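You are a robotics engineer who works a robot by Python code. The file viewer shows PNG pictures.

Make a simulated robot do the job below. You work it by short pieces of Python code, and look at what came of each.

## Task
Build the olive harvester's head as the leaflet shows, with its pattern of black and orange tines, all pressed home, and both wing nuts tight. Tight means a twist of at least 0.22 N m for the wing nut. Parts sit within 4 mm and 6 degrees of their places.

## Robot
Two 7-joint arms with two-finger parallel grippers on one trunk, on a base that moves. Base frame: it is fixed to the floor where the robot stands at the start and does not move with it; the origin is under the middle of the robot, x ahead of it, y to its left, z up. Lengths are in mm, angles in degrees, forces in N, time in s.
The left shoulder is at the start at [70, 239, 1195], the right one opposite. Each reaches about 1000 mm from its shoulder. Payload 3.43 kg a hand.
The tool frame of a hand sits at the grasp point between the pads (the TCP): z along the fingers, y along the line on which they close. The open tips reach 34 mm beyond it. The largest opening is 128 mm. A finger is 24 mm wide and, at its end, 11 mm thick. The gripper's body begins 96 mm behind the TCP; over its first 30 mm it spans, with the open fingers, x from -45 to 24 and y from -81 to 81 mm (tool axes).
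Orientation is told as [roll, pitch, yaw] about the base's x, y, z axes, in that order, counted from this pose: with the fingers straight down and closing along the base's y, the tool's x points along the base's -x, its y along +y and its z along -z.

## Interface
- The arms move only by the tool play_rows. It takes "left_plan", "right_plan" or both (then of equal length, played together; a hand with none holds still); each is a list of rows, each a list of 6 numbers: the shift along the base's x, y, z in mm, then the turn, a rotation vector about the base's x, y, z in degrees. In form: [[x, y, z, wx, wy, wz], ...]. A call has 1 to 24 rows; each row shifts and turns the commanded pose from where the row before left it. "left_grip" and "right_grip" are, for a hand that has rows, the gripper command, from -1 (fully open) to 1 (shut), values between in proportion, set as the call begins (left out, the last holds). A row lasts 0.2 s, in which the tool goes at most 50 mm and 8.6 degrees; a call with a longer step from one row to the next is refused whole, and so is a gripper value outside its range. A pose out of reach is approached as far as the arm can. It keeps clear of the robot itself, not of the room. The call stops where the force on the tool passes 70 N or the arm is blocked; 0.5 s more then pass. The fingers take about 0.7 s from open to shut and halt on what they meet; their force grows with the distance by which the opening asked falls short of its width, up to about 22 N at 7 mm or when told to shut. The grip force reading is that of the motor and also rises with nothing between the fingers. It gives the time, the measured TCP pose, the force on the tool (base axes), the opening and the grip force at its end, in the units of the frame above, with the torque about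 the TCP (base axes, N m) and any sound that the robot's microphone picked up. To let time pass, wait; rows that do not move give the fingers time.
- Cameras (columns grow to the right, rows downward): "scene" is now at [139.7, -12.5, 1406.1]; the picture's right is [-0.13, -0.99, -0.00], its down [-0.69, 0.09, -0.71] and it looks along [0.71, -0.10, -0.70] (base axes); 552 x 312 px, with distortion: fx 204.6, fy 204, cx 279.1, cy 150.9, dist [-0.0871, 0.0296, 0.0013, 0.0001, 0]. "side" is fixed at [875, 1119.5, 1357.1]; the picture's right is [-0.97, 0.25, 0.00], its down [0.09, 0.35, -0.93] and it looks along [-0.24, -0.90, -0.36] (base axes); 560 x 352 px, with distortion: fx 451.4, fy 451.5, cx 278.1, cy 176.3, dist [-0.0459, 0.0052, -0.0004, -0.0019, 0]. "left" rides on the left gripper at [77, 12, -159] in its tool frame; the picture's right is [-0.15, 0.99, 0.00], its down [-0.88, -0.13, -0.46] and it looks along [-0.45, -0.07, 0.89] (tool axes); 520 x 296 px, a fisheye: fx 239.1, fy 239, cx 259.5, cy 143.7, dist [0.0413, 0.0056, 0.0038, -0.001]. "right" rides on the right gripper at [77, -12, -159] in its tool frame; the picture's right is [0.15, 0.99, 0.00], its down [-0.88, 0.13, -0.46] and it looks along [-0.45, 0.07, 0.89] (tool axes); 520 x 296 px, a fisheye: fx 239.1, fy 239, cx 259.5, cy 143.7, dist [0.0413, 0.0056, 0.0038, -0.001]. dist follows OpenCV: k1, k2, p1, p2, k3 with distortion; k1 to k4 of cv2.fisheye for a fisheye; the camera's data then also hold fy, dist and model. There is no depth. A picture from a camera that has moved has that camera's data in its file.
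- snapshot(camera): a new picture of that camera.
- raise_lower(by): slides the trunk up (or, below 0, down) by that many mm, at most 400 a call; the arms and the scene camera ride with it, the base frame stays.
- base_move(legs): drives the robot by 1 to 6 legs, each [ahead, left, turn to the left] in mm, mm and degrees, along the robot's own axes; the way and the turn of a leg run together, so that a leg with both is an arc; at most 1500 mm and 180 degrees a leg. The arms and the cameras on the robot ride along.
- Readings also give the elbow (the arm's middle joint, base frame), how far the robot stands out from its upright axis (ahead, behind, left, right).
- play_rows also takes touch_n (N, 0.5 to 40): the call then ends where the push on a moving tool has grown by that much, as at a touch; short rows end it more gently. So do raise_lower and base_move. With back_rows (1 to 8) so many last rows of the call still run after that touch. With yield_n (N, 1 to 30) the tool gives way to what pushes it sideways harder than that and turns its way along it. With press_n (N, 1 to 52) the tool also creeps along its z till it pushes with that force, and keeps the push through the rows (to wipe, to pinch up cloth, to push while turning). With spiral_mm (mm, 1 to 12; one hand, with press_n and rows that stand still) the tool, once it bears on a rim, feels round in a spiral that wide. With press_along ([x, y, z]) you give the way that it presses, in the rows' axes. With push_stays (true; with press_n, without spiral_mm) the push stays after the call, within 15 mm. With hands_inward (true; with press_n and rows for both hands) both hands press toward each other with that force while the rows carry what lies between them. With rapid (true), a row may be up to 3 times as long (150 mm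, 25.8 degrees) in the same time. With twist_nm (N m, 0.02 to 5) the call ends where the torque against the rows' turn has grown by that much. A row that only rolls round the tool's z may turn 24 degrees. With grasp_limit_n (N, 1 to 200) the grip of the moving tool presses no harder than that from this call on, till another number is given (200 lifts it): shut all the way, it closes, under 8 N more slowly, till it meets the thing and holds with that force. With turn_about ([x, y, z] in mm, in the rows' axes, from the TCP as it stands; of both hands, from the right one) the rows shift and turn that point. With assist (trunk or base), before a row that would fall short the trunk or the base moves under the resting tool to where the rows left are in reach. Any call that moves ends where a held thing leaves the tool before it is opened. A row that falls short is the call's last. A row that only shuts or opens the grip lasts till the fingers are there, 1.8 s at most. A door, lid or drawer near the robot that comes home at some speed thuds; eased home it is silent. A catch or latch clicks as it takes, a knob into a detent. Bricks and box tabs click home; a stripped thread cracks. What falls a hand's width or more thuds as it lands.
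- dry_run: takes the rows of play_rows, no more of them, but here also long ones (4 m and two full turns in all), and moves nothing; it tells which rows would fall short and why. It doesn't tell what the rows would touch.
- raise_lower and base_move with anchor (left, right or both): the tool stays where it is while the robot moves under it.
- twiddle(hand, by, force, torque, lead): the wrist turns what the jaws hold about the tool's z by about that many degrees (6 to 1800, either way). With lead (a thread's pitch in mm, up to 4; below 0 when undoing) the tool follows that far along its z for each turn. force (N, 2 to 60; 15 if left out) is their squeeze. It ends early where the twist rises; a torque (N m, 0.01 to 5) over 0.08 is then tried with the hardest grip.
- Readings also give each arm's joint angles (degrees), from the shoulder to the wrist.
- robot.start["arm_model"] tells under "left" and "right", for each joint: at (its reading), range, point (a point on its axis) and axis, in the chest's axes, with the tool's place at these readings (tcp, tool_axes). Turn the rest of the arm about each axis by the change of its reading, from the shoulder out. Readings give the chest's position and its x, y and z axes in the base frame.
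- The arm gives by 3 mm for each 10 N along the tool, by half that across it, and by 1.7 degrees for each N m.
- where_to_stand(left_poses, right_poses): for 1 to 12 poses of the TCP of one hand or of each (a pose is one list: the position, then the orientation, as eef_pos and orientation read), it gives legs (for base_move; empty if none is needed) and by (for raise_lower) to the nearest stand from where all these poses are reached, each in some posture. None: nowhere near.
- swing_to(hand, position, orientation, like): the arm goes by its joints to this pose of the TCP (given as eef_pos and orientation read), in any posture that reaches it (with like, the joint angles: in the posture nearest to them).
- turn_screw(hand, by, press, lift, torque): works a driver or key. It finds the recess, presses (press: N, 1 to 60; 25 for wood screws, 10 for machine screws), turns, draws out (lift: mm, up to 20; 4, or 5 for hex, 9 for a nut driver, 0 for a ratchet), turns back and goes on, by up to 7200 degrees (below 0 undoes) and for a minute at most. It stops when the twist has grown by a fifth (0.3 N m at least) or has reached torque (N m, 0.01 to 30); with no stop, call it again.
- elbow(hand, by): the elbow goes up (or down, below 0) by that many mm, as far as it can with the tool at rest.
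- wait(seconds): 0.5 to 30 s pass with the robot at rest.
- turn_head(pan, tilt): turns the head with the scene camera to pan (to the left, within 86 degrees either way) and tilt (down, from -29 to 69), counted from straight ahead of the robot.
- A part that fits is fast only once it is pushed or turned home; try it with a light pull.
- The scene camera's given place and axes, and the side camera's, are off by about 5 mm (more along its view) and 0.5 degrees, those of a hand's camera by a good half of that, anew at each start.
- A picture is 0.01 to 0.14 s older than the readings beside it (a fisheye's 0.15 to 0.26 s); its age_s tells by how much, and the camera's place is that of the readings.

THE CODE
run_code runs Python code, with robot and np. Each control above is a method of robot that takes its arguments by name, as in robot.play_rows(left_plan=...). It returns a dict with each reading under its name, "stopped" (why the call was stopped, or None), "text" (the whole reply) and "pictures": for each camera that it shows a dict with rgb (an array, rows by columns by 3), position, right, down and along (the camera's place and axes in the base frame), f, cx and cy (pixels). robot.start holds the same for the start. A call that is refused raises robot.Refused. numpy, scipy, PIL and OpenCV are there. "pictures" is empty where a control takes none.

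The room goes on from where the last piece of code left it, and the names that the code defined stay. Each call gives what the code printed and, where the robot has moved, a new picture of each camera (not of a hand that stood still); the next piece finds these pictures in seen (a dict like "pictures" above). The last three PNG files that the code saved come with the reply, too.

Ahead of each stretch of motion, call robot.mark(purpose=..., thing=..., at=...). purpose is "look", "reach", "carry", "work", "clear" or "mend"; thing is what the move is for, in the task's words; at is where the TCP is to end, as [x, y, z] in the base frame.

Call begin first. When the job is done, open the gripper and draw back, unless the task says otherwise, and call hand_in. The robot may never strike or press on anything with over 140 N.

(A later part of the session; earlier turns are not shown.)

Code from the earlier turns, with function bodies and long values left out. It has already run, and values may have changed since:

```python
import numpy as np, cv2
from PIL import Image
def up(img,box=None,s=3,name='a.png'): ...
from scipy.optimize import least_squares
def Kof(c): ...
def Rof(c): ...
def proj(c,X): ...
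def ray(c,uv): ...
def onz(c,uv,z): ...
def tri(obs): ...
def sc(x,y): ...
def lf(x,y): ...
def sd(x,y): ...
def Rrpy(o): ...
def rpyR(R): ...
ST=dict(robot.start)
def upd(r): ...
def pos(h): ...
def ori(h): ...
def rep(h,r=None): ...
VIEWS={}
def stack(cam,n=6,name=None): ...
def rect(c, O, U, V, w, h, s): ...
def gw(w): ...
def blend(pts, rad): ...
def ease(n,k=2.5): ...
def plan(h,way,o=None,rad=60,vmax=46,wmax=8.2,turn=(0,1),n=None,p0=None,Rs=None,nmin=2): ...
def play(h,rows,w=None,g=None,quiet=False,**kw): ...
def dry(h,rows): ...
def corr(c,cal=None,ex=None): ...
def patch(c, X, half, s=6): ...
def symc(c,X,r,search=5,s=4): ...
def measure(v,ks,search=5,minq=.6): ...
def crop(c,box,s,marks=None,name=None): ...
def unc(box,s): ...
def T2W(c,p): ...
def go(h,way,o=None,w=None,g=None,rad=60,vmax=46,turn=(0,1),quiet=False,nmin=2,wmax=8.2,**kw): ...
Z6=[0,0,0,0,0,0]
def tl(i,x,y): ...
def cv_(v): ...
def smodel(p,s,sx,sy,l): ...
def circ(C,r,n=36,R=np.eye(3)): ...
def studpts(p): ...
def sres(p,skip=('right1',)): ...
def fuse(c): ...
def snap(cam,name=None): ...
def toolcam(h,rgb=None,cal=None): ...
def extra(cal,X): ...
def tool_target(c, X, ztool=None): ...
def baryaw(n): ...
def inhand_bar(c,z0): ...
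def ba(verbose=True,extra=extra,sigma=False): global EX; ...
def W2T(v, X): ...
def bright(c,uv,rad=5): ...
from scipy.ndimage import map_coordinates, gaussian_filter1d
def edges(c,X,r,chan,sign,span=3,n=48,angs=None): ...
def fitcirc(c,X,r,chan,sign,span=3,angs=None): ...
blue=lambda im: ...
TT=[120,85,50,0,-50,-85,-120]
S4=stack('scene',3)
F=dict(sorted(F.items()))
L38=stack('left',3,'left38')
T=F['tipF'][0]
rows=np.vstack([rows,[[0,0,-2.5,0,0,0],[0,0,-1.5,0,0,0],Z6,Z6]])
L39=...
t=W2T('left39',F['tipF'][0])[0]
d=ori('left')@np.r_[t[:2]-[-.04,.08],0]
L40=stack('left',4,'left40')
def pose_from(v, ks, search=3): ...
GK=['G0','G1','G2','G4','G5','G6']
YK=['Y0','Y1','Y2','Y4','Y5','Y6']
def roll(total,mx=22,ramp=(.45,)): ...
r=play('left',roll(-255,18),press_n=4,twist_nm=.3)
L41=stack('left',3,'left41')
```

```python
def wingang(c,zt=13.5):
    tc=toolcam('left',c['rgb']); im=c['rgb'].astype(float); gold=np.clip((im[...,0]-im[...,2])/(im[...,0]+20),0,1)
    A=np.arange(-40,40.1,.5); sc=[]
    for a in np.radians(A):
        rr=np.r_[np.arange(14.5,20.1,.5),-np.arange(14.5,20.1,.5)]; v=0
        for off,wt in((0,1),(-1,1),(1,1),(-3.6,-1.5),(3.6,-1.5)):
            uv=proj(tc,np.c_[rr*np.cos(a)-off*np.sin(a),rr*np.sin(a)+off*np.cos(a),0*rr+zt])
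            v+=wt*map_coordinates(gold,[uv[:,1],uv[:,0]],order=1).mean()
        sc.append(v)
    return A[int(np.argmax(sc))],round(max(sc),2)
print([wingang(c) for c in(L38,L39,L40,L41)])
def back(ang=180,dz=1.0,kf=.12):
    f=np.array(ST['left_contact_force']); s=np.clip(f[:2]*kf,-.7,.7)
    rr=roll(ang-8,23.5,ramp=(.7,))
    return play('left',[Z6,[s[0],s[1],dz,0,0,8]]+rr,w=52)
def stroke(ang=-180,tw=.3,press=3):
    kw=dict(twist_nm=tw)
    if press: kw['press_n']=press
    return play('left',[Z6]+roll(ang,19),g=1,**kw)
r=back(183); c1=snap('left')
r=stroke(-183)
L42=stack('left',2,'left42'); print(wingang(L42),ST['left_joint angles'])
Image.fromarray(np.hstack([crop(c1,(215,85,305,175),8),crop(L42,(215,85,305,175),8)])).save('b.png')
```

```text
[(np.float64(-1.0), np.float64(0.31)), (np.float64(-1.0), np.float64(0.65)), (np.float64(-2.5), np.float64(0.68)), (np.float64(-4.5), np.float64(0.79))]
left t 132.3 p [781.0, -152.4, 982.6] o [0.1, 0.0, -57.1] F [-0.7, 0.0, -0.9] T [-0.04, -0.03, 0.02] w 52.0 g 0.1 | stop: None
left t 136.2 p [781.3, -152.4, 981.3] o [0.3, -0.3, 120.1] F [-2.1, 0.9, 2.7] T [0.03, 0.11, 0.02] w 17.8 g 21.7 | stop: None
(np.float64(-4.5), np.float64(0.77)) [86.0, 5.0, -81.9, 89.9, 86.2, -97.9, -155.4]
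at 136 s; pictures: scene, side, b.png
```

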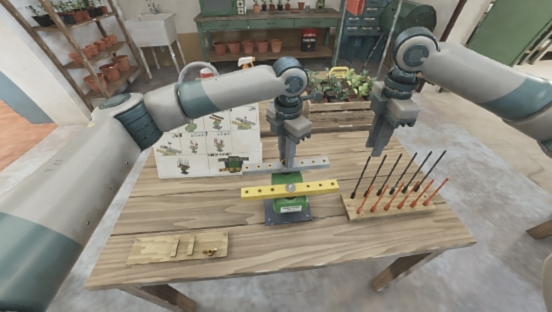

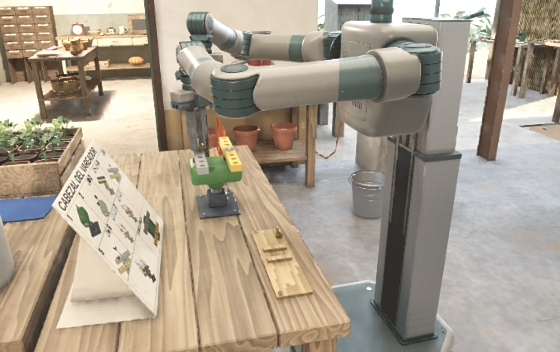

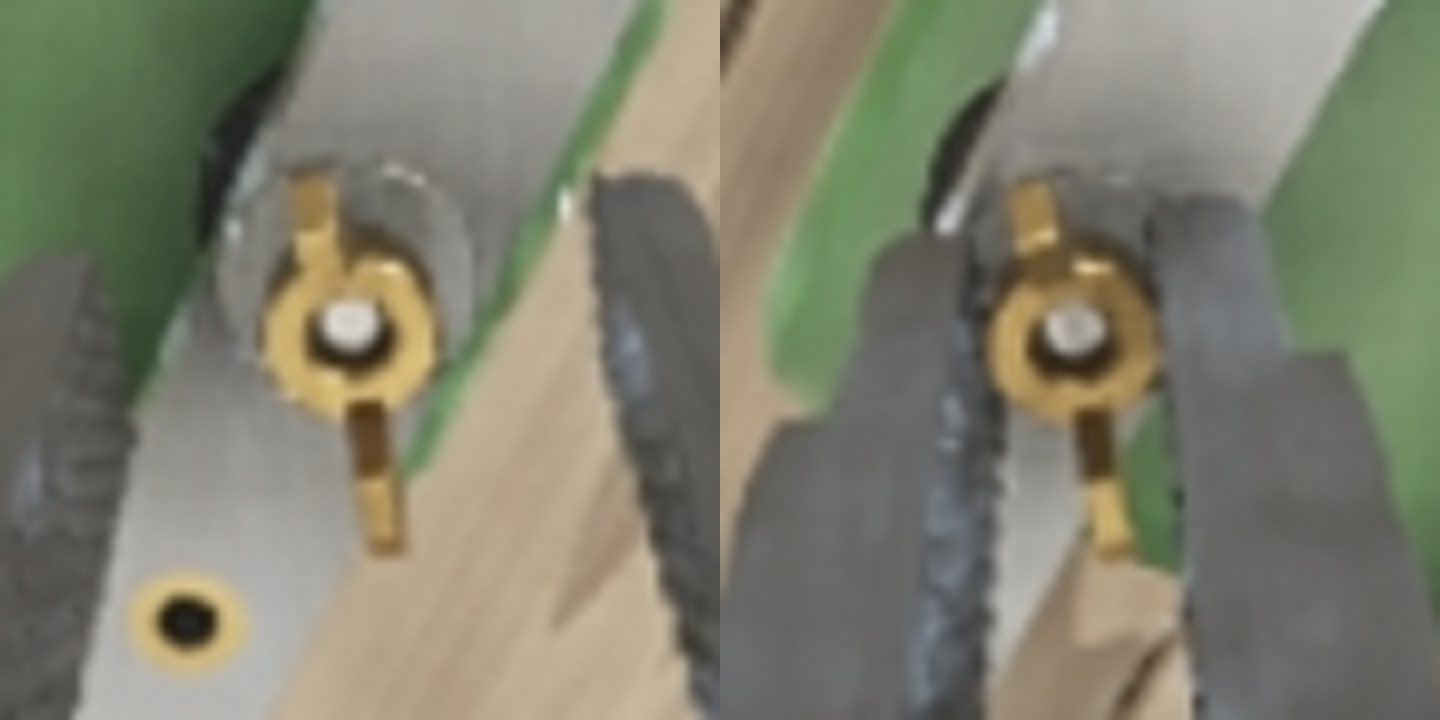

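```python
ims=[]
for i in range(3):
    wa=wingang(snap('left'))[0]; ang=180-float(np.clip(wa,-10,10))
    back(ang); r=stroke(-ang,tw=.15)
    c=snap('left'); print(i,wingang(c),ST['left_joint angles'][6],c['tcp']); ims.append(crop(c,(228,95,292,165),7))
    if r['stopped']: print(r['text']); break
Image.fromarray(np.hstack(ims)).save('b.png')
```

```text
left t 139.1 p [781.2, -152.1, 981.1] o [0.2, 0.0, -55.2] F [0.0, 0.2, -0.6] T [-0.02, 0.03, 0.01] w 51.9 g 0.0 | stop: None
left t 143.1 p [782.1, -152.6, 979.2] o [0.2, -0.2, 119.8] F [-0.9, -1.6, 2.4] T [-0.01, -0.05, 0.02] w 17.9 g 21.1 | stop: None
0 (np.float64(-2.0), np.float64(0.81)) -155.5 [ 781.97 -152.59  979.44]
left t 146.0 p [781.2, -151.7, 979.2] o [0.0, 0.0, -57.7] F [0.6, -0.6, 0.5] T [0.01, 0.02, 0.01] w 51.9 g 0.1 | stop: None
left t 150.2 p [781.2, -152.0, 979.3] o [0.1, 0.0, 120.0] F [-0.6, -1.9, 3.2] T [0.02, 0.02, 0.04] w 17.9 g 22.5 | stop: None
1 (np.float64(0.0), np.float64(0.85)) -155.3 [ 781.66 -152.5   978.51]
left t 153.0 p [781.1, -151.2, 979.8] o [0.2, 0.3, -59.8] F [0.1, 0.6, -0.3] T [0.04, 0.0, 0.01] w 51.9 g 0.1 | stop: None
left t 156.9 p [781.1, -152.4, 978.5] o [-0.1, 0.0, 119.9] F [2.4, -0.8, 3.3] T [-0.01, -0.02, 0.03] w 18.3 g 22.1 | stop: None
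2 (np.float64(-0.5), np.float64(0.87)) -155.1 [ 780.99 -152.26  979.19]
at 157 s; pictures: scene, side, b.png
```

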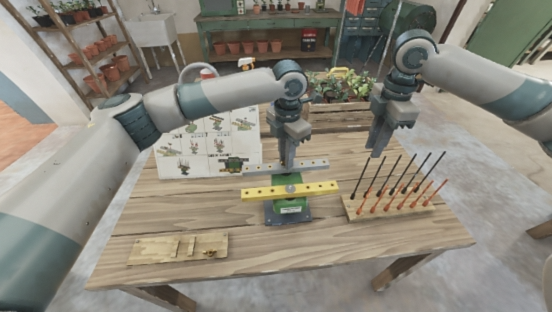

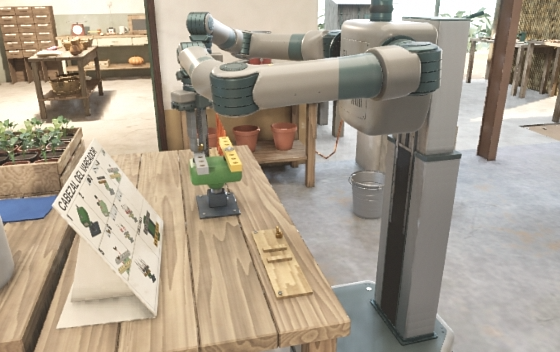

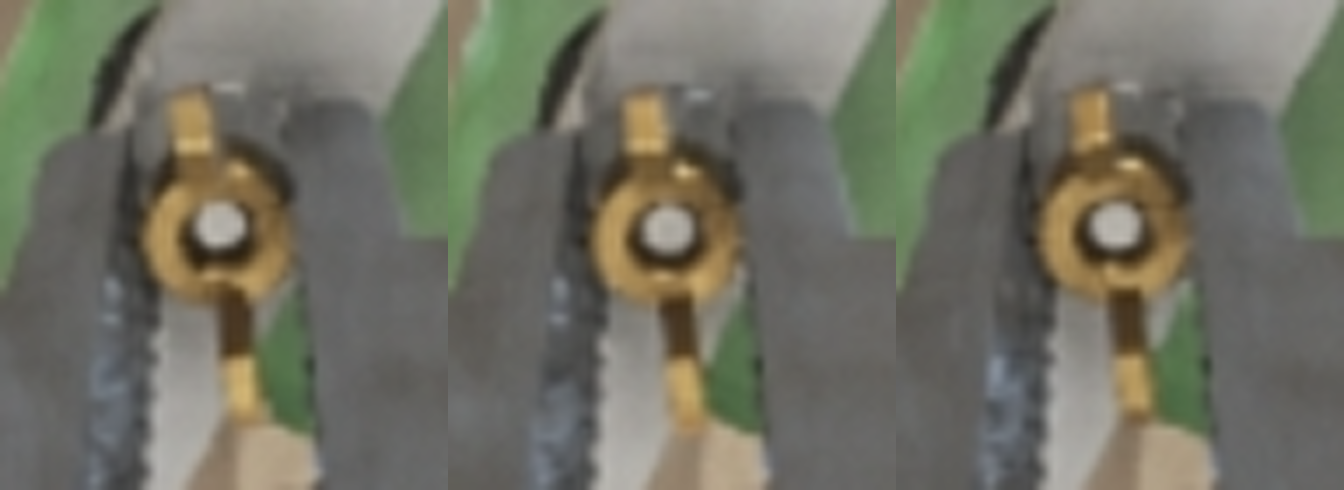

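```python
def stroke(ang=-180,tw=.3,press=3,mx=19):
    kw=dict(twist_nm=tw)
    if press: kw['press_n']=press
    return play('left',[Z6]+roll(ang,mx),g=1,**kw)
ims=[]
for i in range(3):
    wa=wingang(snap('left'))[0]; ang=180-float(np.clip(wa,-10,10))
    back(ang); r=stroke(-ang,tw=.2,mx=14)
    c=snap('left'); print(i,wingang(c),ST['left_joint angles'][6],c['tcp']); ims.append(crop(c,(228,95,292,165),7))
    if r['stopped'] or ST['left_torque'][2]>.09: print(r['text']); break
Image.fromarray(np.hstack(ims)).save('b.png')
```

```text
left t 159.7 p [780.9, -152.3, 978.4] o [0.2, 0.1, -59.2] F [0.4, 0.4, 0.3] T [0.03, -0.01, -0.01] w 52.0 g 0.0 | stop: None
left t 164.0 p [781.1, -152.7, 978.5] o [0.0, -0.1, 119.9] F [-0.9, 2.5, 2.8] T [0.04, -0.02, 0.05] w 17.9 g 22.1 | stop: None
0 (np.float64(0.5), np.float64(0.82)) -155.2 [ 781.79 -152.19  977.92]
left t 166.7 p [781.2, -153.0, 978.4] o [0.2, 0.0, -60.3] F [-0.4, -0.7, -1.1] T [-0.04, -0.01, 0.0] w 52.0 g 0.1 | stop: None
left t 171.2 p [781.9, -150.9, 977.7] o [-0.1, 0.1, 120.0] F [-0.4, 0.4, 3.1] T [0.0, -0.02, 0.05] w 18.0 g 21.9 | stop: None
1 (np.float64(0.0), np.float64(0.84)) -155.1 [ 781.63 -151.81  977.54]
left t 174.0 p [781.8, -151.7, 976.8] o [0.2, 0.1, -59.8] F [-0.2, -0.3, 0.0] T [-0.02, 0.02, 0.01] w 52.1 g 0.1 | stop: None
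left t 179.8 p [781.3, -152.2, 976.7] o [-0.1, -0.1, 150.3] F [0.4, -0.4, 0.3] T [-0.02, 0.02, -0.13] w 16.8 g 21.6 | stop: stopped in row 13 (left hand): the torque grew by the amount asked; the commanded pose is now the measured one
2 (np.float64(-20.5), np.float64(0.54)) -125.0 [ 782.02 -151.8   976.21]
clock: 179.8
left_eef_pos: [781.3, -152.2, 976.7]
left_orientation: [-0.1, -0.1, 150.3]
left_contact_force: [0.4, -0.4, 0.3]
left_torque: [-0.02, 0.02, -0.13]
left_gripper_width: 16.8
left_grasp_force: 21.6
left_joint angles: [85.3, 5.3, -82.8, 90.4, 85.2, -96.7, -125.0]
left_elbow: [713.3, 180.6, 1177.5]
right_eef_pos: [731.3, -386.0, 1049.3]
right_orientation: [0.2, -0.1, 88.8]
right_contact_force: [-0.7, 1.2, -0.6]
right_torque: [0.0, 0.01, 0.01]
right_gripper_width: 25.8
right_grasp_force: 0.0
right_joint angles: [84.8, 57.5, -69.8, 118.0, 95.0, -105.1, -28.2]
right_elbow: [540.0, -652.0, 1197.9]
left joints allow a turn about the tool's z of: [40.0, -300.0]
trunk travel left (down, up): [-689.0, 251.0]
robot x, y, heading: [216.1, -69.0, -0.3]
stands out: [652.0, 299.0, 312.0, 666.0]
chest position: [220.1, -67.7, 1208.2]
chest axes: [[1.0, -0.0017, -0.0042], [0.0017, 1.0, 0.0017], [0.0042, -0.0017, 1.0]]
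head pan, tilt: [-7.7, 44.1]
stopped in row 13 (left hand): the torque grew by the amount asked; the commanded pose is now the measured one
at 180 s; pictures: scene, left, side, b.png
```

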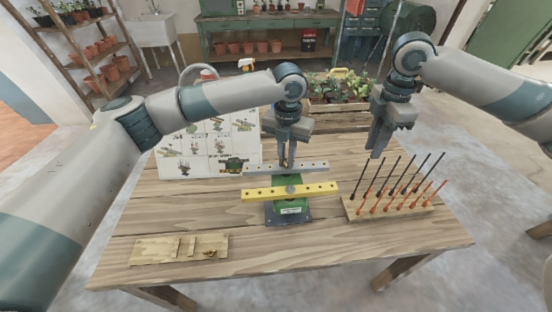

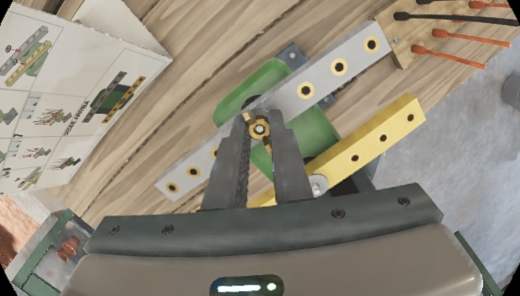

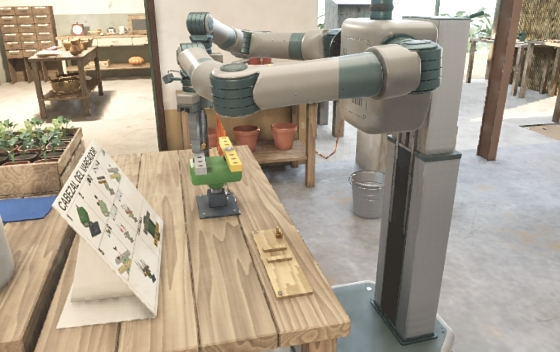

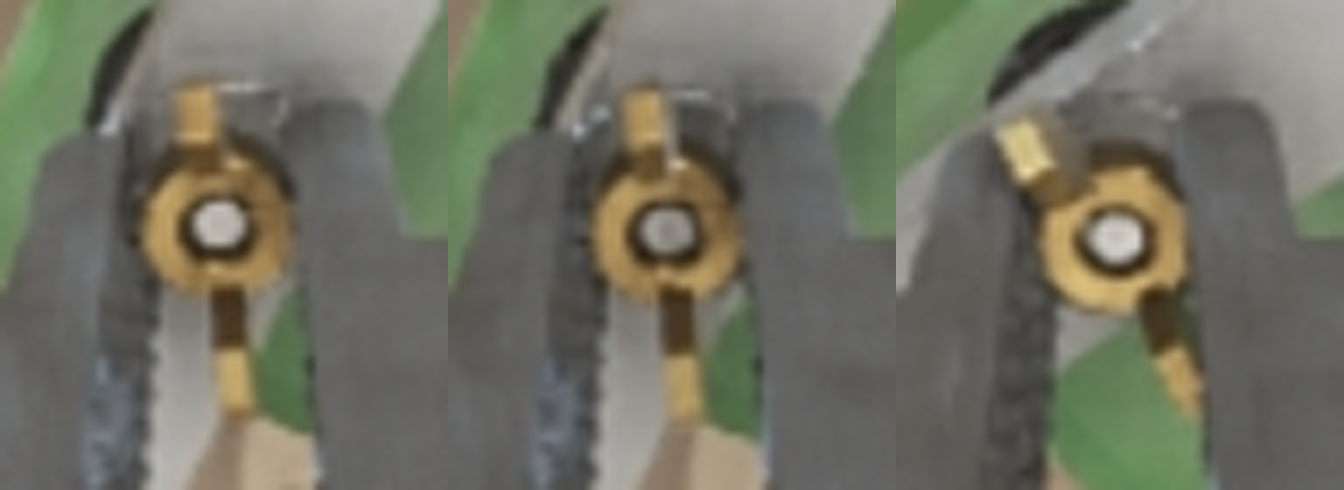

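```python
def wing_world(c):
    a=wingang(c)[0]; return (rpyR(c['Rt'])[2]-a)%180,a
print(wing_world(snap('left')))
r=play('left',[[0,0,0,0,0,-2.5]]*4+[Z6]*2,twist_nm=.5); print(r['stopped'],ST['left_torque'])
c=stack('left',2); print(wing_world(c)); crop(c,(215,85,305,175),9,None,'b.png')
```

```text
(np.float64(170.80197569008146), np.float64(-20.5))
left t 181.4 p [782.6, -152.9, 977.3] o [-0.1, -0.2, 140.9] F [3.0, -0.7, 3.2] T [-0.03, 0.01, 0.14] w 16.8 g 21.4 | stop: None
None [-0.03, 0.01, 0.14]
(np.float64(161.43664443822198), np.float64(-20.5))
at 181 s; pictures: scene, left, side, b.png
```

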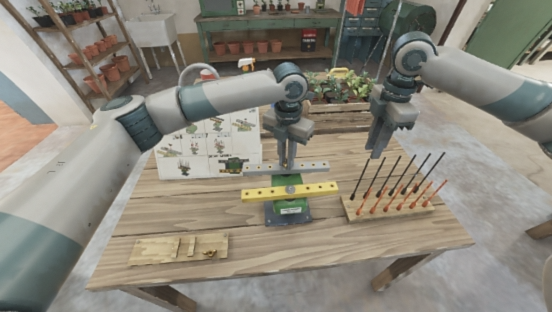

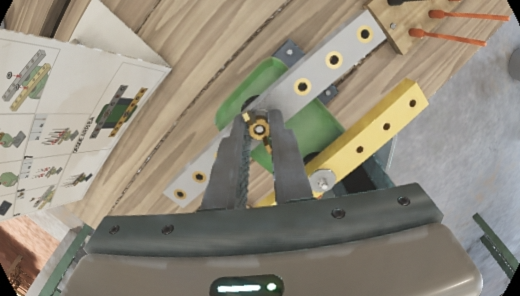

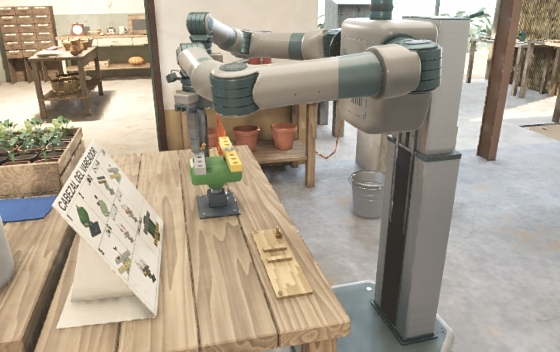

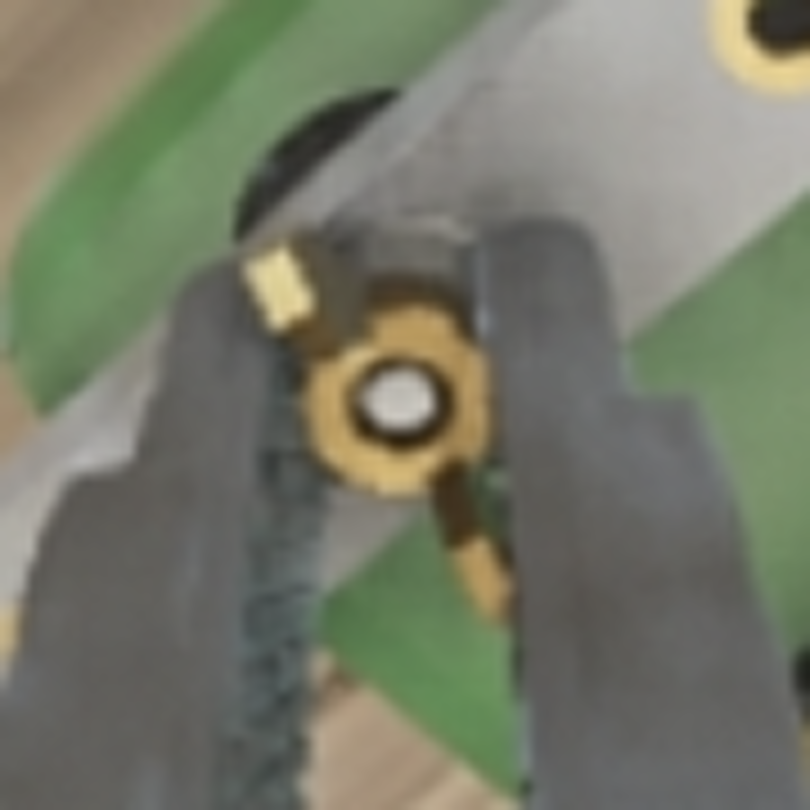

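```python
r=play('left',[[.3,0,0,0,0,-3]]+[[0,0,0,0,0,-3]]*8+[Z6]*2,twist_nm=.24); print(r['stopped'],ST['left_torque'],ST['left_joint angles'][6])
c=stack('left',2); print(wing_world(c)); crop(c,(215,85,305,175),9,None,'b.png')
```

```text
left t 183.6 p [782.2, -152.9, 977.3] o [0.3, 0.1, 113.9] F [-1.9, -3.1, 1.2] T [-0.02, -0.02, 0.17] w 17.0 g 21.9 | stop: None
None [-0.02, -0.02, 0.17] -161.3
(np.float64(135.44757235514857), np.float64(-21.5))
at 184 s; pictures: scene, left, side, b.png
```

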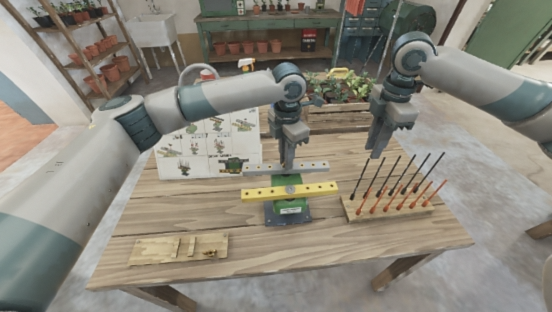

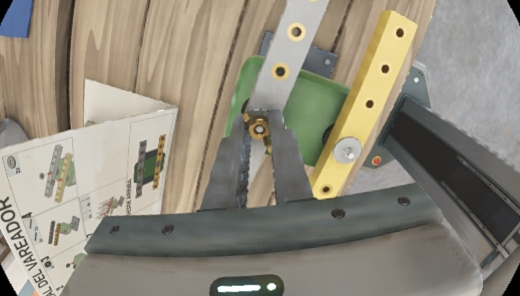

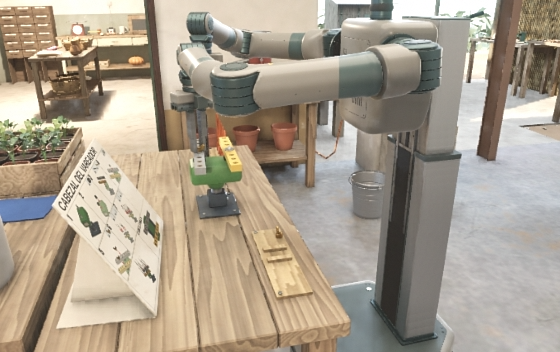

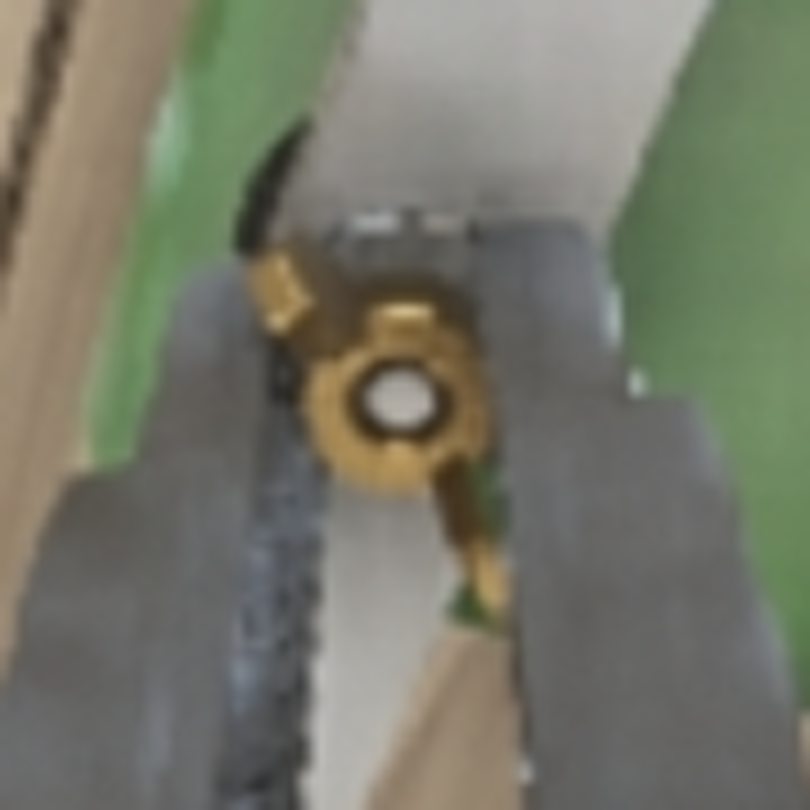

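```python
back(181,dz=1.8)
c=snap('left'); print(wing_world(c),c['tcp'])
r=play('left',[Z6]+roll(-180,9),g=1,twist_nm=.34); print(r['stopped'],ST['left_torque'],ST['left_joint angles'][6])
c=stack('left',2); print(wing_world(c)); crop(c,(215,85,305,175),9,None,'b.png')
```

```text
left t 186.4 p [783.7, -152.9, 978.3] o [0.1, 0.1, -65.3] F [-0.1, 0.5, -0.2] T [0.04, 0.05, 0.02] w 51.9 g 0.0 | stop: None
(np.float64(144.19439213510947), np.float64(-29.5)) [ 783.34 -153.37  977.64]
left t 189.3 p [781.4, -153.3, 977.8] o [-0.5, 0.2, -92.9] F [-1.8, -0.8, 0.9] T [-0.06, 0.07, 0.0] w 16.9 g 22.3 | stop: stopped in row 6 (left hand): the torque grew by the amount asked; the commanded pose is now the measured one
stopped in row 6 (left hand): the torque grew by the amount asked; the commanded pose is now the measured one [-0.06, 0.07, 0.0] -8.5
(np.float64(113.57123441710077), np.float64(-26.5))
at 189 s; pictures: scene, left, side, b.png
```

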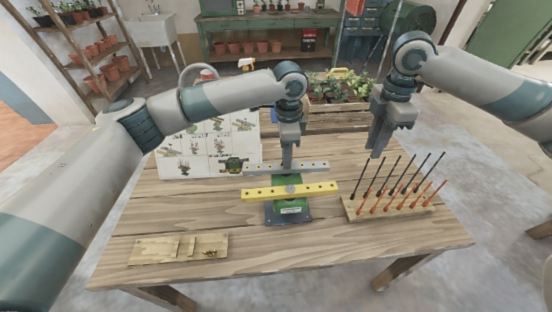

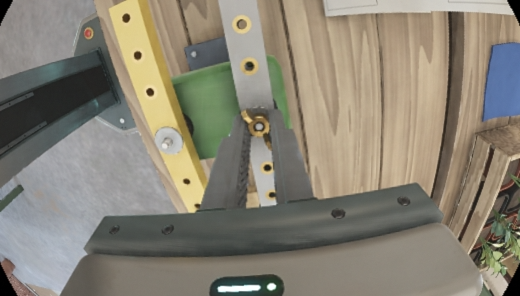

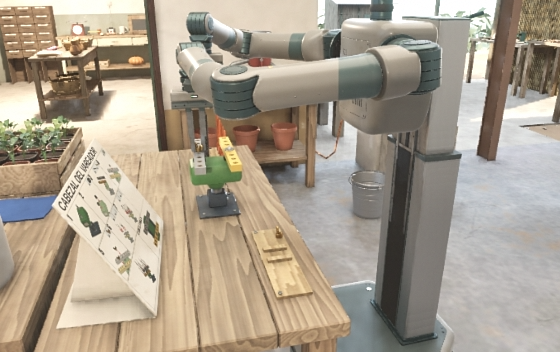

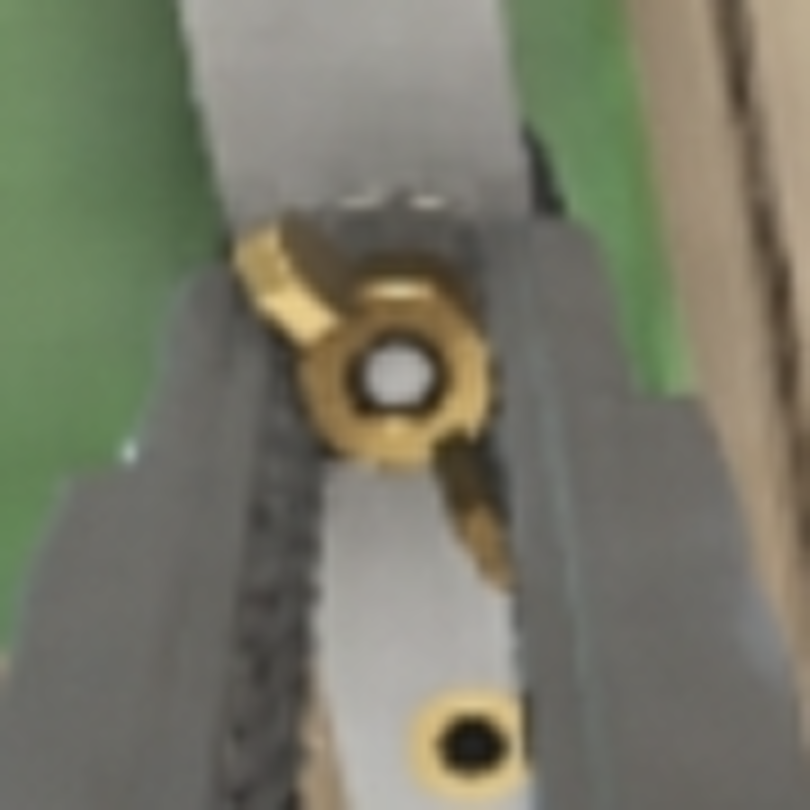

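```python
r=play('left',[[0,0,0,0,0,-2.5]]*8+[Z6]*2,twist_nm=.45); print(r['stopped'],ST['left_torque'],ST['left_joint angles'][6],r.get('left_mean force'))
c=stack('left',2); print(wing_world(c)); crop(c,(215,85,305,175),9,None,'b.png')
```

```text
left t 192.3 p [781.4, -152.9, 977.8] o [-0.6, 0.1, -112.5] F [-3.3, -0.2, 1.2] T [-0.03, 0.03, 0.34] w 17.7 g 22.4 | stop: None
None [-0.03, 0.03, 0.34] -28.1 [-3.35, -0.06, -0.31]
(np.float64(96.04751660630076), np.float64(-28.5))
at 192 s; pictures: scene, left, side, b.png
```

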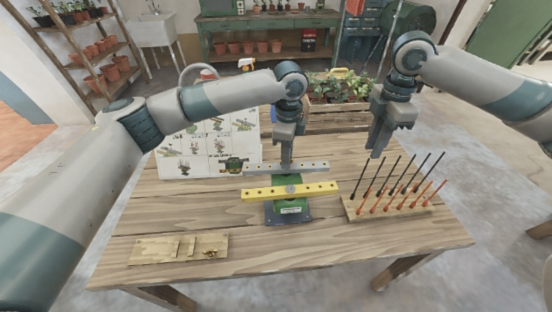

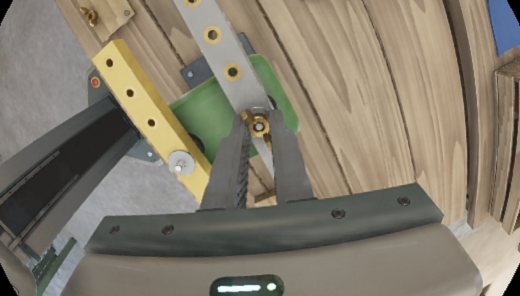

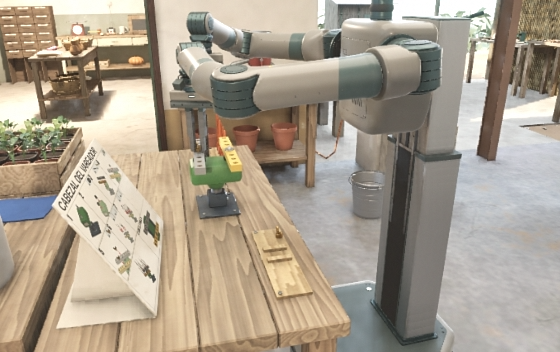

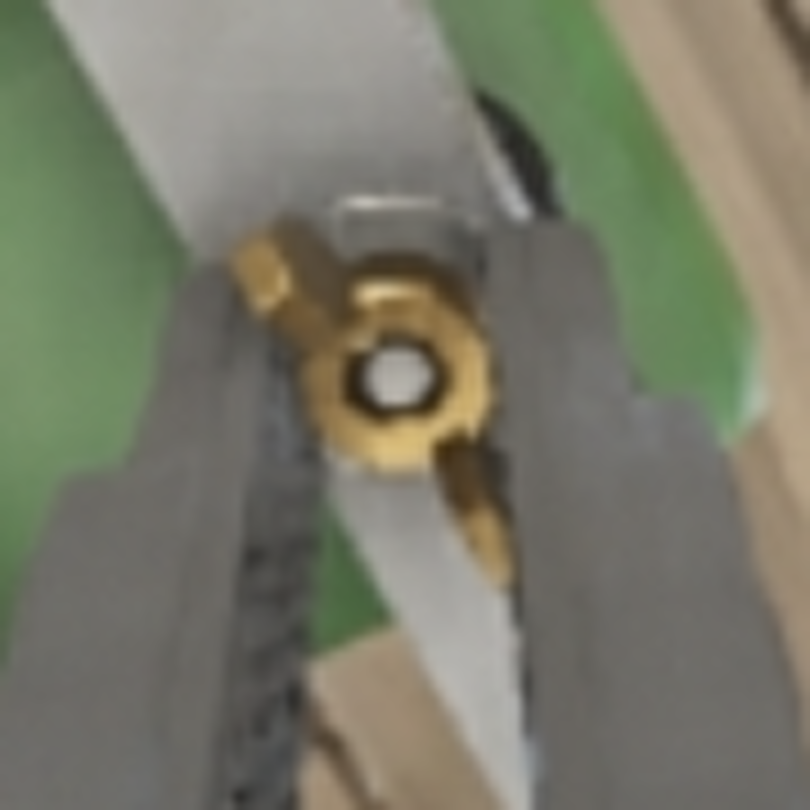

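```python
robot.mark(purpose='clear',thing='wing nut',at=[781,-152,1020])
play('left',[Z6],w=34)
N=F['nutN'][0]
robot.mark(purpose='reach',thing='second wing nut',at=[N[0],N[1],805])
p=pos('left')
rows=plan('left',[[p[0],p[1],1045],[N[0]+25,N[1]-15,1015],[N[0],N[1],900],[N[0],N[1],840]],[0,0,-89],rad=[35,70,30],turn=(.15,.9))
rows=np.vstack([rows,[[0,0,-3,0,0,0],[0,0,-2,0,0,0],Z6,Z6]])
d=robot.dry_run(left_plan=rows.tolist());print(len(rows),d['text'])
if 'every row' in d['text']:
    play('left',rows)
    L43=stack('left',4,'left43'); crop(L43,(190,60,330,170),9,None,'a.png')
    tc=toolcam('left',L43['rgb']); zn=L43['tcp'][2]-780.9
    Y,uv,q=symc(tc,[0,0,zn],5.5,5); print(Y,q,L43['tcp'])
    S6=stack('scene',3); crop(S6,(230,145,350,215),10,None,'b.png')
```

```text
left t 192.9 p [781.8, -152.8, 977.6] o [-0.3, 0.4, -112.9] F [0.2, 0.0, 0.3] T [-0.01, -0.01, -0.03] w 33.4 g 0.0 | stop: None
17 every row is in reach
left t 196.6 p [605.4, 99.9, 836.3] o [-0.2, -0.4, -89.1] F [0.3, 0.0, 0.6] T [0.03, 0.0, 0.03] w 33.4 g 0.3 | stop: None
[ 0.09 -0.03 54.43] 0.8719407320022583 [604.71  99.66 835.33]
at 197 s; pictures: scene, left, side, a.png, b.png
```

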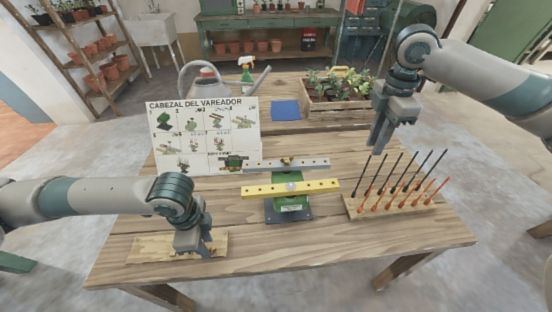

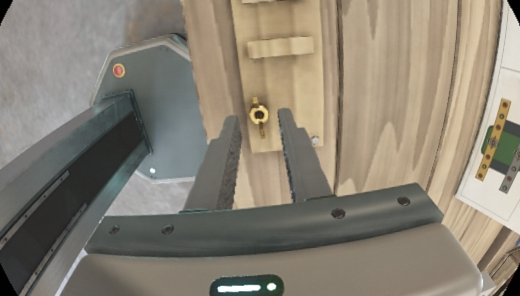

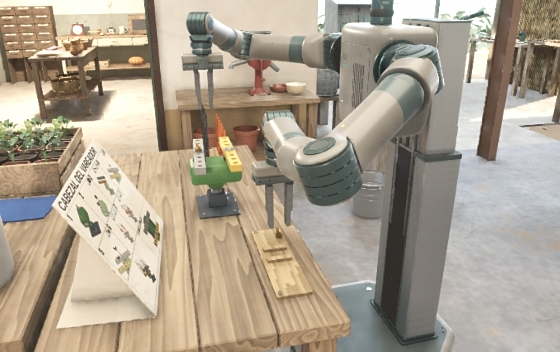

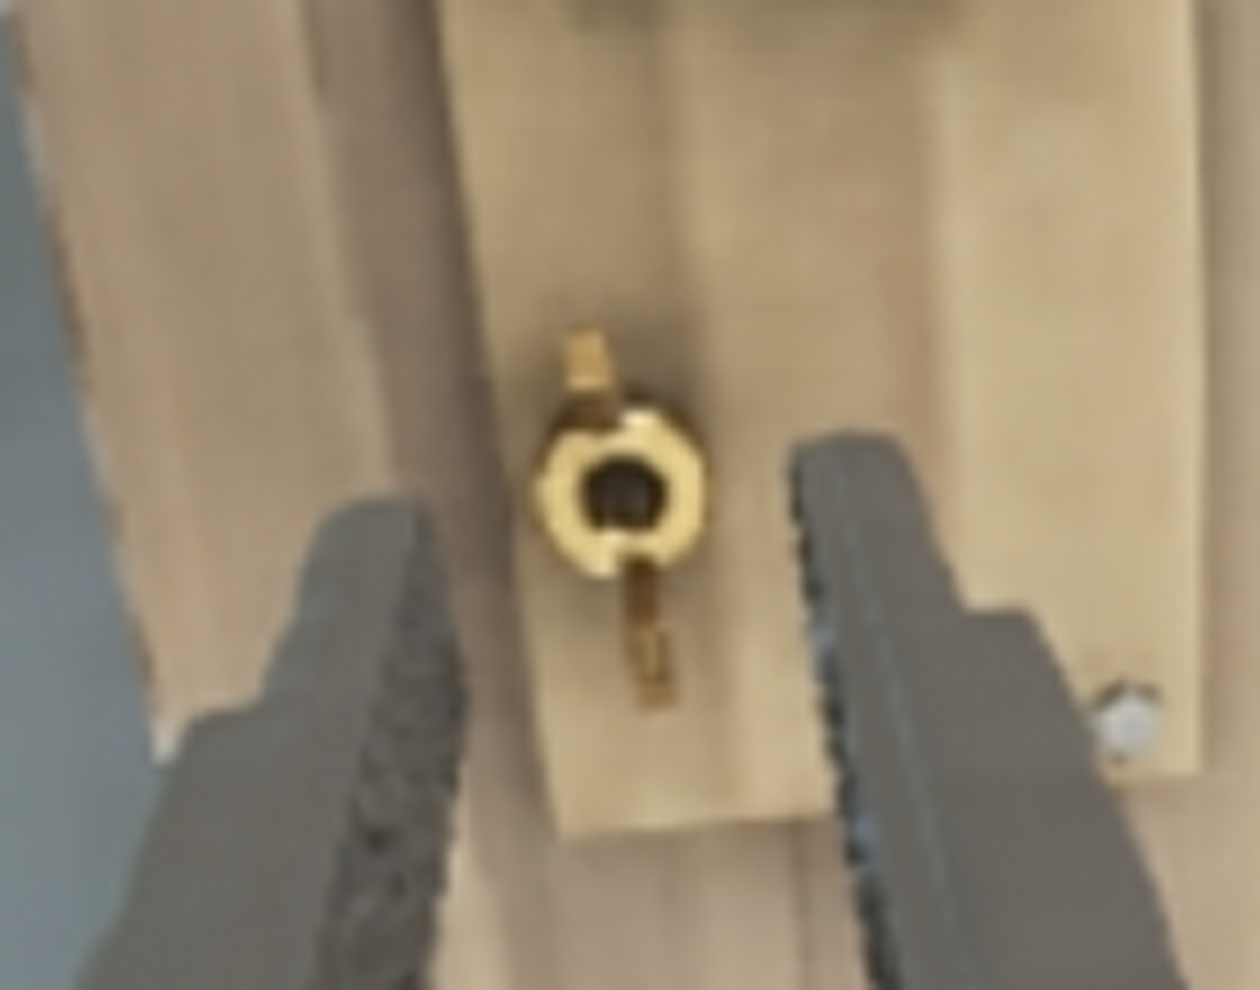

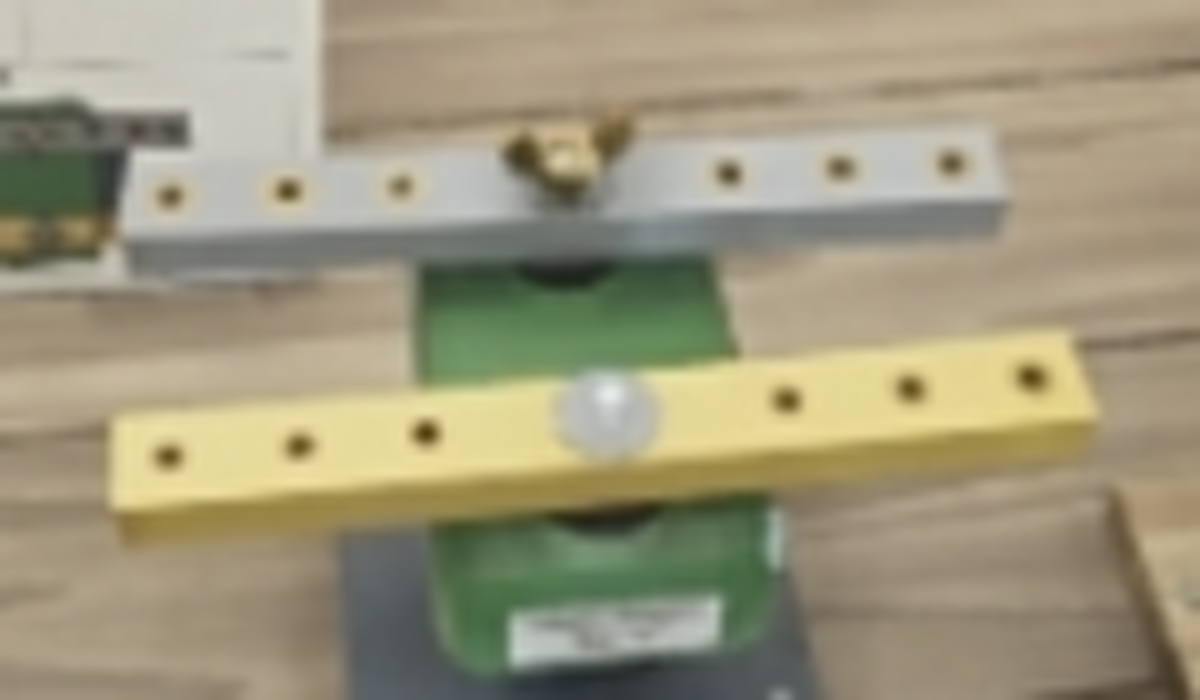

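```python
def barfit(c,n,ks=(0,1,2,4,5,6),search=8,z=941.2,C=None,a0=-1):
    C=F['tipF' if n=='G' else 'tipN'][0] if C is None else C; ax=np.array([-np.sin(np.radians(a0)),np.cos(np.radians(a0)),0]); Q=[];T_=[]
    for i in ks:
        Y,uv,q=symc(c,np.r_[C[:2],z]+ax*TT[i],6.5,search,s=3)
        if q>.85: Q.append(Y);T_.append(TT[i])
    Q=np.array(Q);A=np.c_[np.ones(len(T_)),T_]; co=np.linalg.lstsq(A,Q[:,:2],rcond=None)[0]
    return co[0].round(2),round(np.degrees(np.arctan2(-co[1,0],co[1,1])),2),round(np.hypot(*co[1]),4),len(T_),round(np.abs(A@co-Q[:,:2]).max(),2)
for nm,cc in(('scene before',S4),('scene now',S6),('left39',L39),('left41',L41),('left42',L42),('left last',c)):
    for n in 'GY':
        try: print(nm,n,barfit(corr(cc),n))
        except Exception as e: print(nm,n,'-')
print(F['tipF'][0]-F['tipN'][0])
```

```text
scene before G (array([ 782.66, -152.71]), np.float64(-0.82), np.float64(1.0006), 6, np.float64(0.27))
scene before Y (array([ 692.62, -150.76]), np.float64(-0.89), np.float64(1.0051), 6, np.float64(0.26))
scene now G (array([ 782.29, -152.64]), np.float64(-4.15), np.float64(1.0021), 6, np.float64(0.46))
scene now Y (array([ 692.54, -150.99]), np.float64(-1.0), np.float64(1.0038), 6, np.float64(0.31))
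left39 G (array([ 782.12, -151.04]), np.float64(-0.63), np.float64(1.0071), 6, np.float64(0.08))
left39 Y (array([ 691.56, -149.22]), np.float64(-0.87), np.float64(1.0059), 6, np.float64(0.26))
left41 G (array([ 0.31, -0.08]), np.float64(75.55), np.float64(16.0937), 1, np.float64(0.0))
left41 Y (array([ 690.35, -146.89]), np.float64(-1.97), np.float64(1.0053), 3, np.float64(0.03))
left42 G (array([ 0.31, -0.08]), np.float64(75.43), np.float64(16.0505), 1, np.float64(0.0))
left42 Y (array([ 690.31, -144.07]), np.float64(-4.42), np.float64(1.0033), 3, np.float64(0.09))
left last G (array([ 781.03, -152.82]), np.float64(-4.28), np.float64(1.0067), 2, np.float64(0.0))
left last Y (array([ 690.28, -149.83]), np.float64(-1.46), np.float64(1.0009), 3, np.float64(0.04))
[89.61 -1.97 -0.72]
at 197 s; pictures: none, as the robot has not moved
```

```python
dz=805.3-.5*(L43['tcp'][2]+pos('left')[2]); wa=wingang(L43,L43['tcp'][2]-792)[0]; print(wa)
play('left',[[0,0,dz*.15,0,0,float(np.clip(-wa*.7,-3,3))],[0,0,dz*.3,0,0,0],[0,0,dz*.3,0,0,0],[0,0,dz*.18,0,0,0],[0,0,dz*.07,0,0,0],Z6,Z6])
L44=stack('left',3,'left44'); tc=toolcam('left',L44['rgb']); zn=L44['tcp'][2]-780.8
Y,uv,q=symc(tc,[0,0,zn],5.5,4); print(Y,q,L44['tcp'])
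d=ori('left')@np.r_[Y[:2],0]
if np.linalg.norm(d)>.5: play('left',[[d[0]*.7,d[1]*.7,0,0,0,0]],quiet=True)
play('left',[Z6]*3,g=1)
L45=stack('left',3,'left45'); tc=toolcam('left',L45['rgb']); zn=L45['tcp'][2]-780.8
NH,uv,q=symc(tc,[0,0,zn],5.5,3); print(NH,q,L45['tcp'])
crop(L45,(220,90,300,165),13,np.vstack([proj(tc,circ([0,0,zn],9.5)),[uv]]),'a.png')
```

```text
-3.0
left t 198.2 p [605.4, 100.3, 805.2] o [-0.2, -0.3, -87.1] F [-0.5, 0.8, -1.4] T [-0.01, 0.0, -0.01] w 33.4 g 0.1 | stop: None
[-0.57  0.79 24.19] 0.8851536512374878 [605.05 100.38 804.99]
left t 199.6 p [605.6, 99.5, 805.5] o [-0.4, -0.3, -87.2] F [-0.1, -0.2, -0.3] T [0.0, 0.04, 0.0] w 18.0 g 22.4 | stop: None
[-0.2   0.2  24.98] 0.7552194595336914 [605.    99.13 805.78]
at 200 s; pictures: scene, left, side, a.png
```

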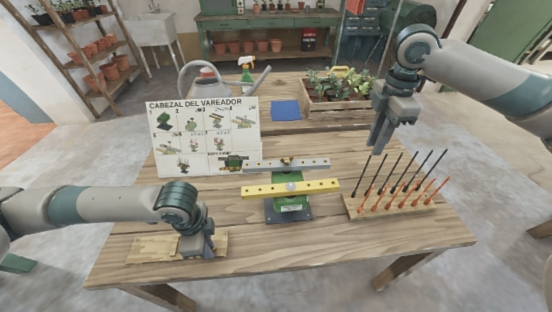

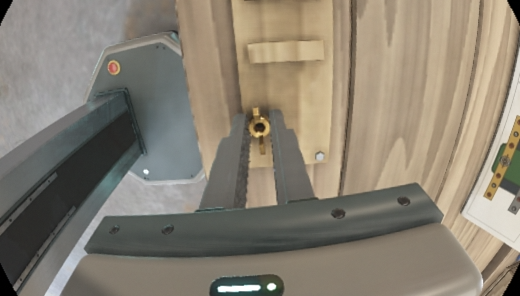

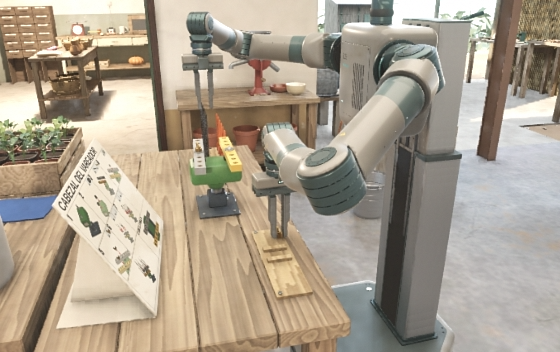

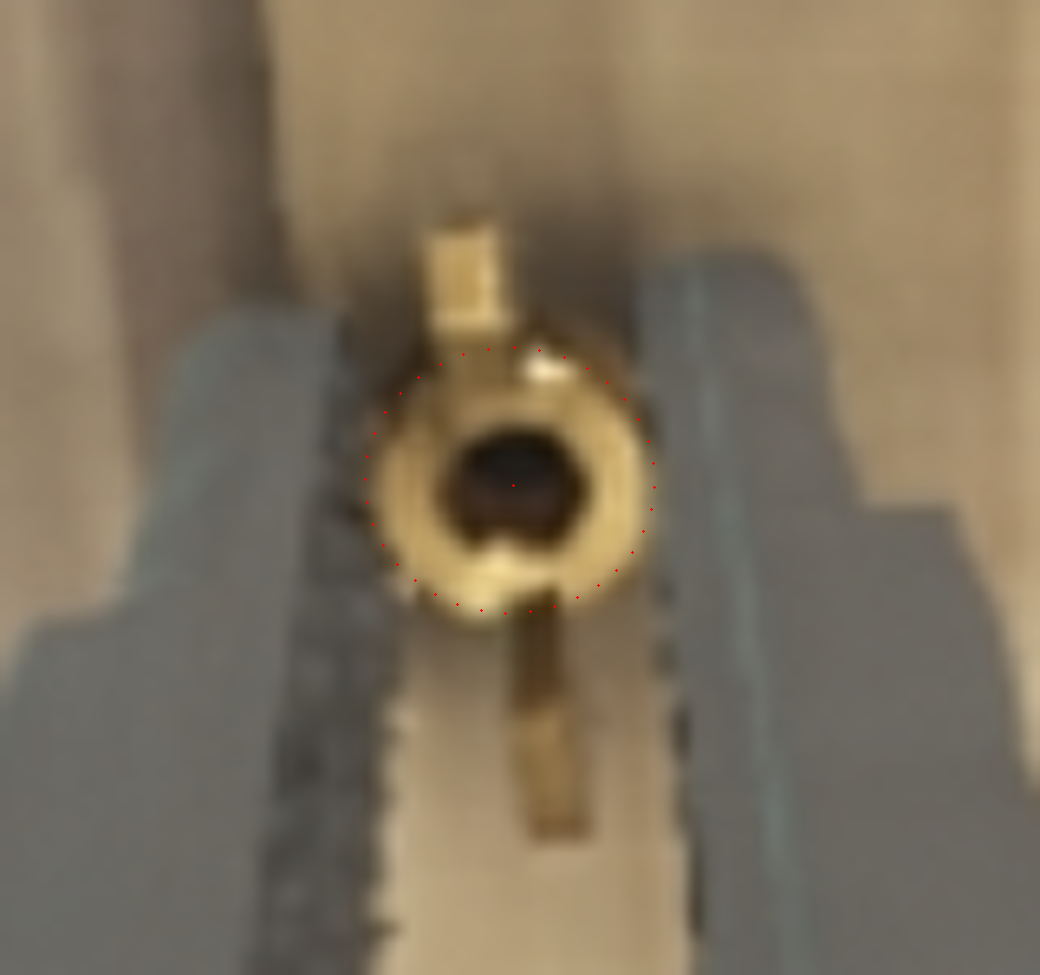

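```python
T=F['tipN'][0]
robot.mark(purpose='carry',thing='second wing nut',at=[T[0],T[1],983])
rows=plan('left',[[607,99,930],[630,40,1022],[T[0],T[1],1025],[T[0],T[1],997]],[0,0,8],rad=[60,60,22],turn=(.08,.95))
rows=np.vstack([rows,[[0,0,-2.5,0,0,0],[0,0,-1.5,0,0,0],Z6,Z6]])
d=robot.dry_run(left_plan=rows.tolist());print(len(rows),d['text'])
if 'every row' in d['text']:
    r=play('left',rows); print(r['left_joint angles'])
    L46=stack('left',4,'left46'); crop(L46,(120,40,400,220),5,None,'a.png')
    print(pose_from('left46',YK),W2T('left46',T),L46['tcp'],barfit(corr(L46),'Y'))
```

```text
20 every row is in reach
left t 203.7 p [691.8, -150.2, 992.2] o [0.3, 0.1, 8.4] F [0.0, 0.0, 0.0] T [-0.04, -0.01, 0.0] w 18.0 g 22.0 | stop: None
[89.4, 6.1, -84.2, 106.3, 90.9, -95.9, 108.7]
(6, np.float64(0.48581836962829866)) [[ 0.61  0.49 38.99]] [ 691.55 -150.9   991.82] (array([ 690.88, -150.4 ]), np.float64(-0.88), np.float64(0.9987), 6, np.float64(0.05))
at 204 s; pictures: scene, left, side, a.png
```

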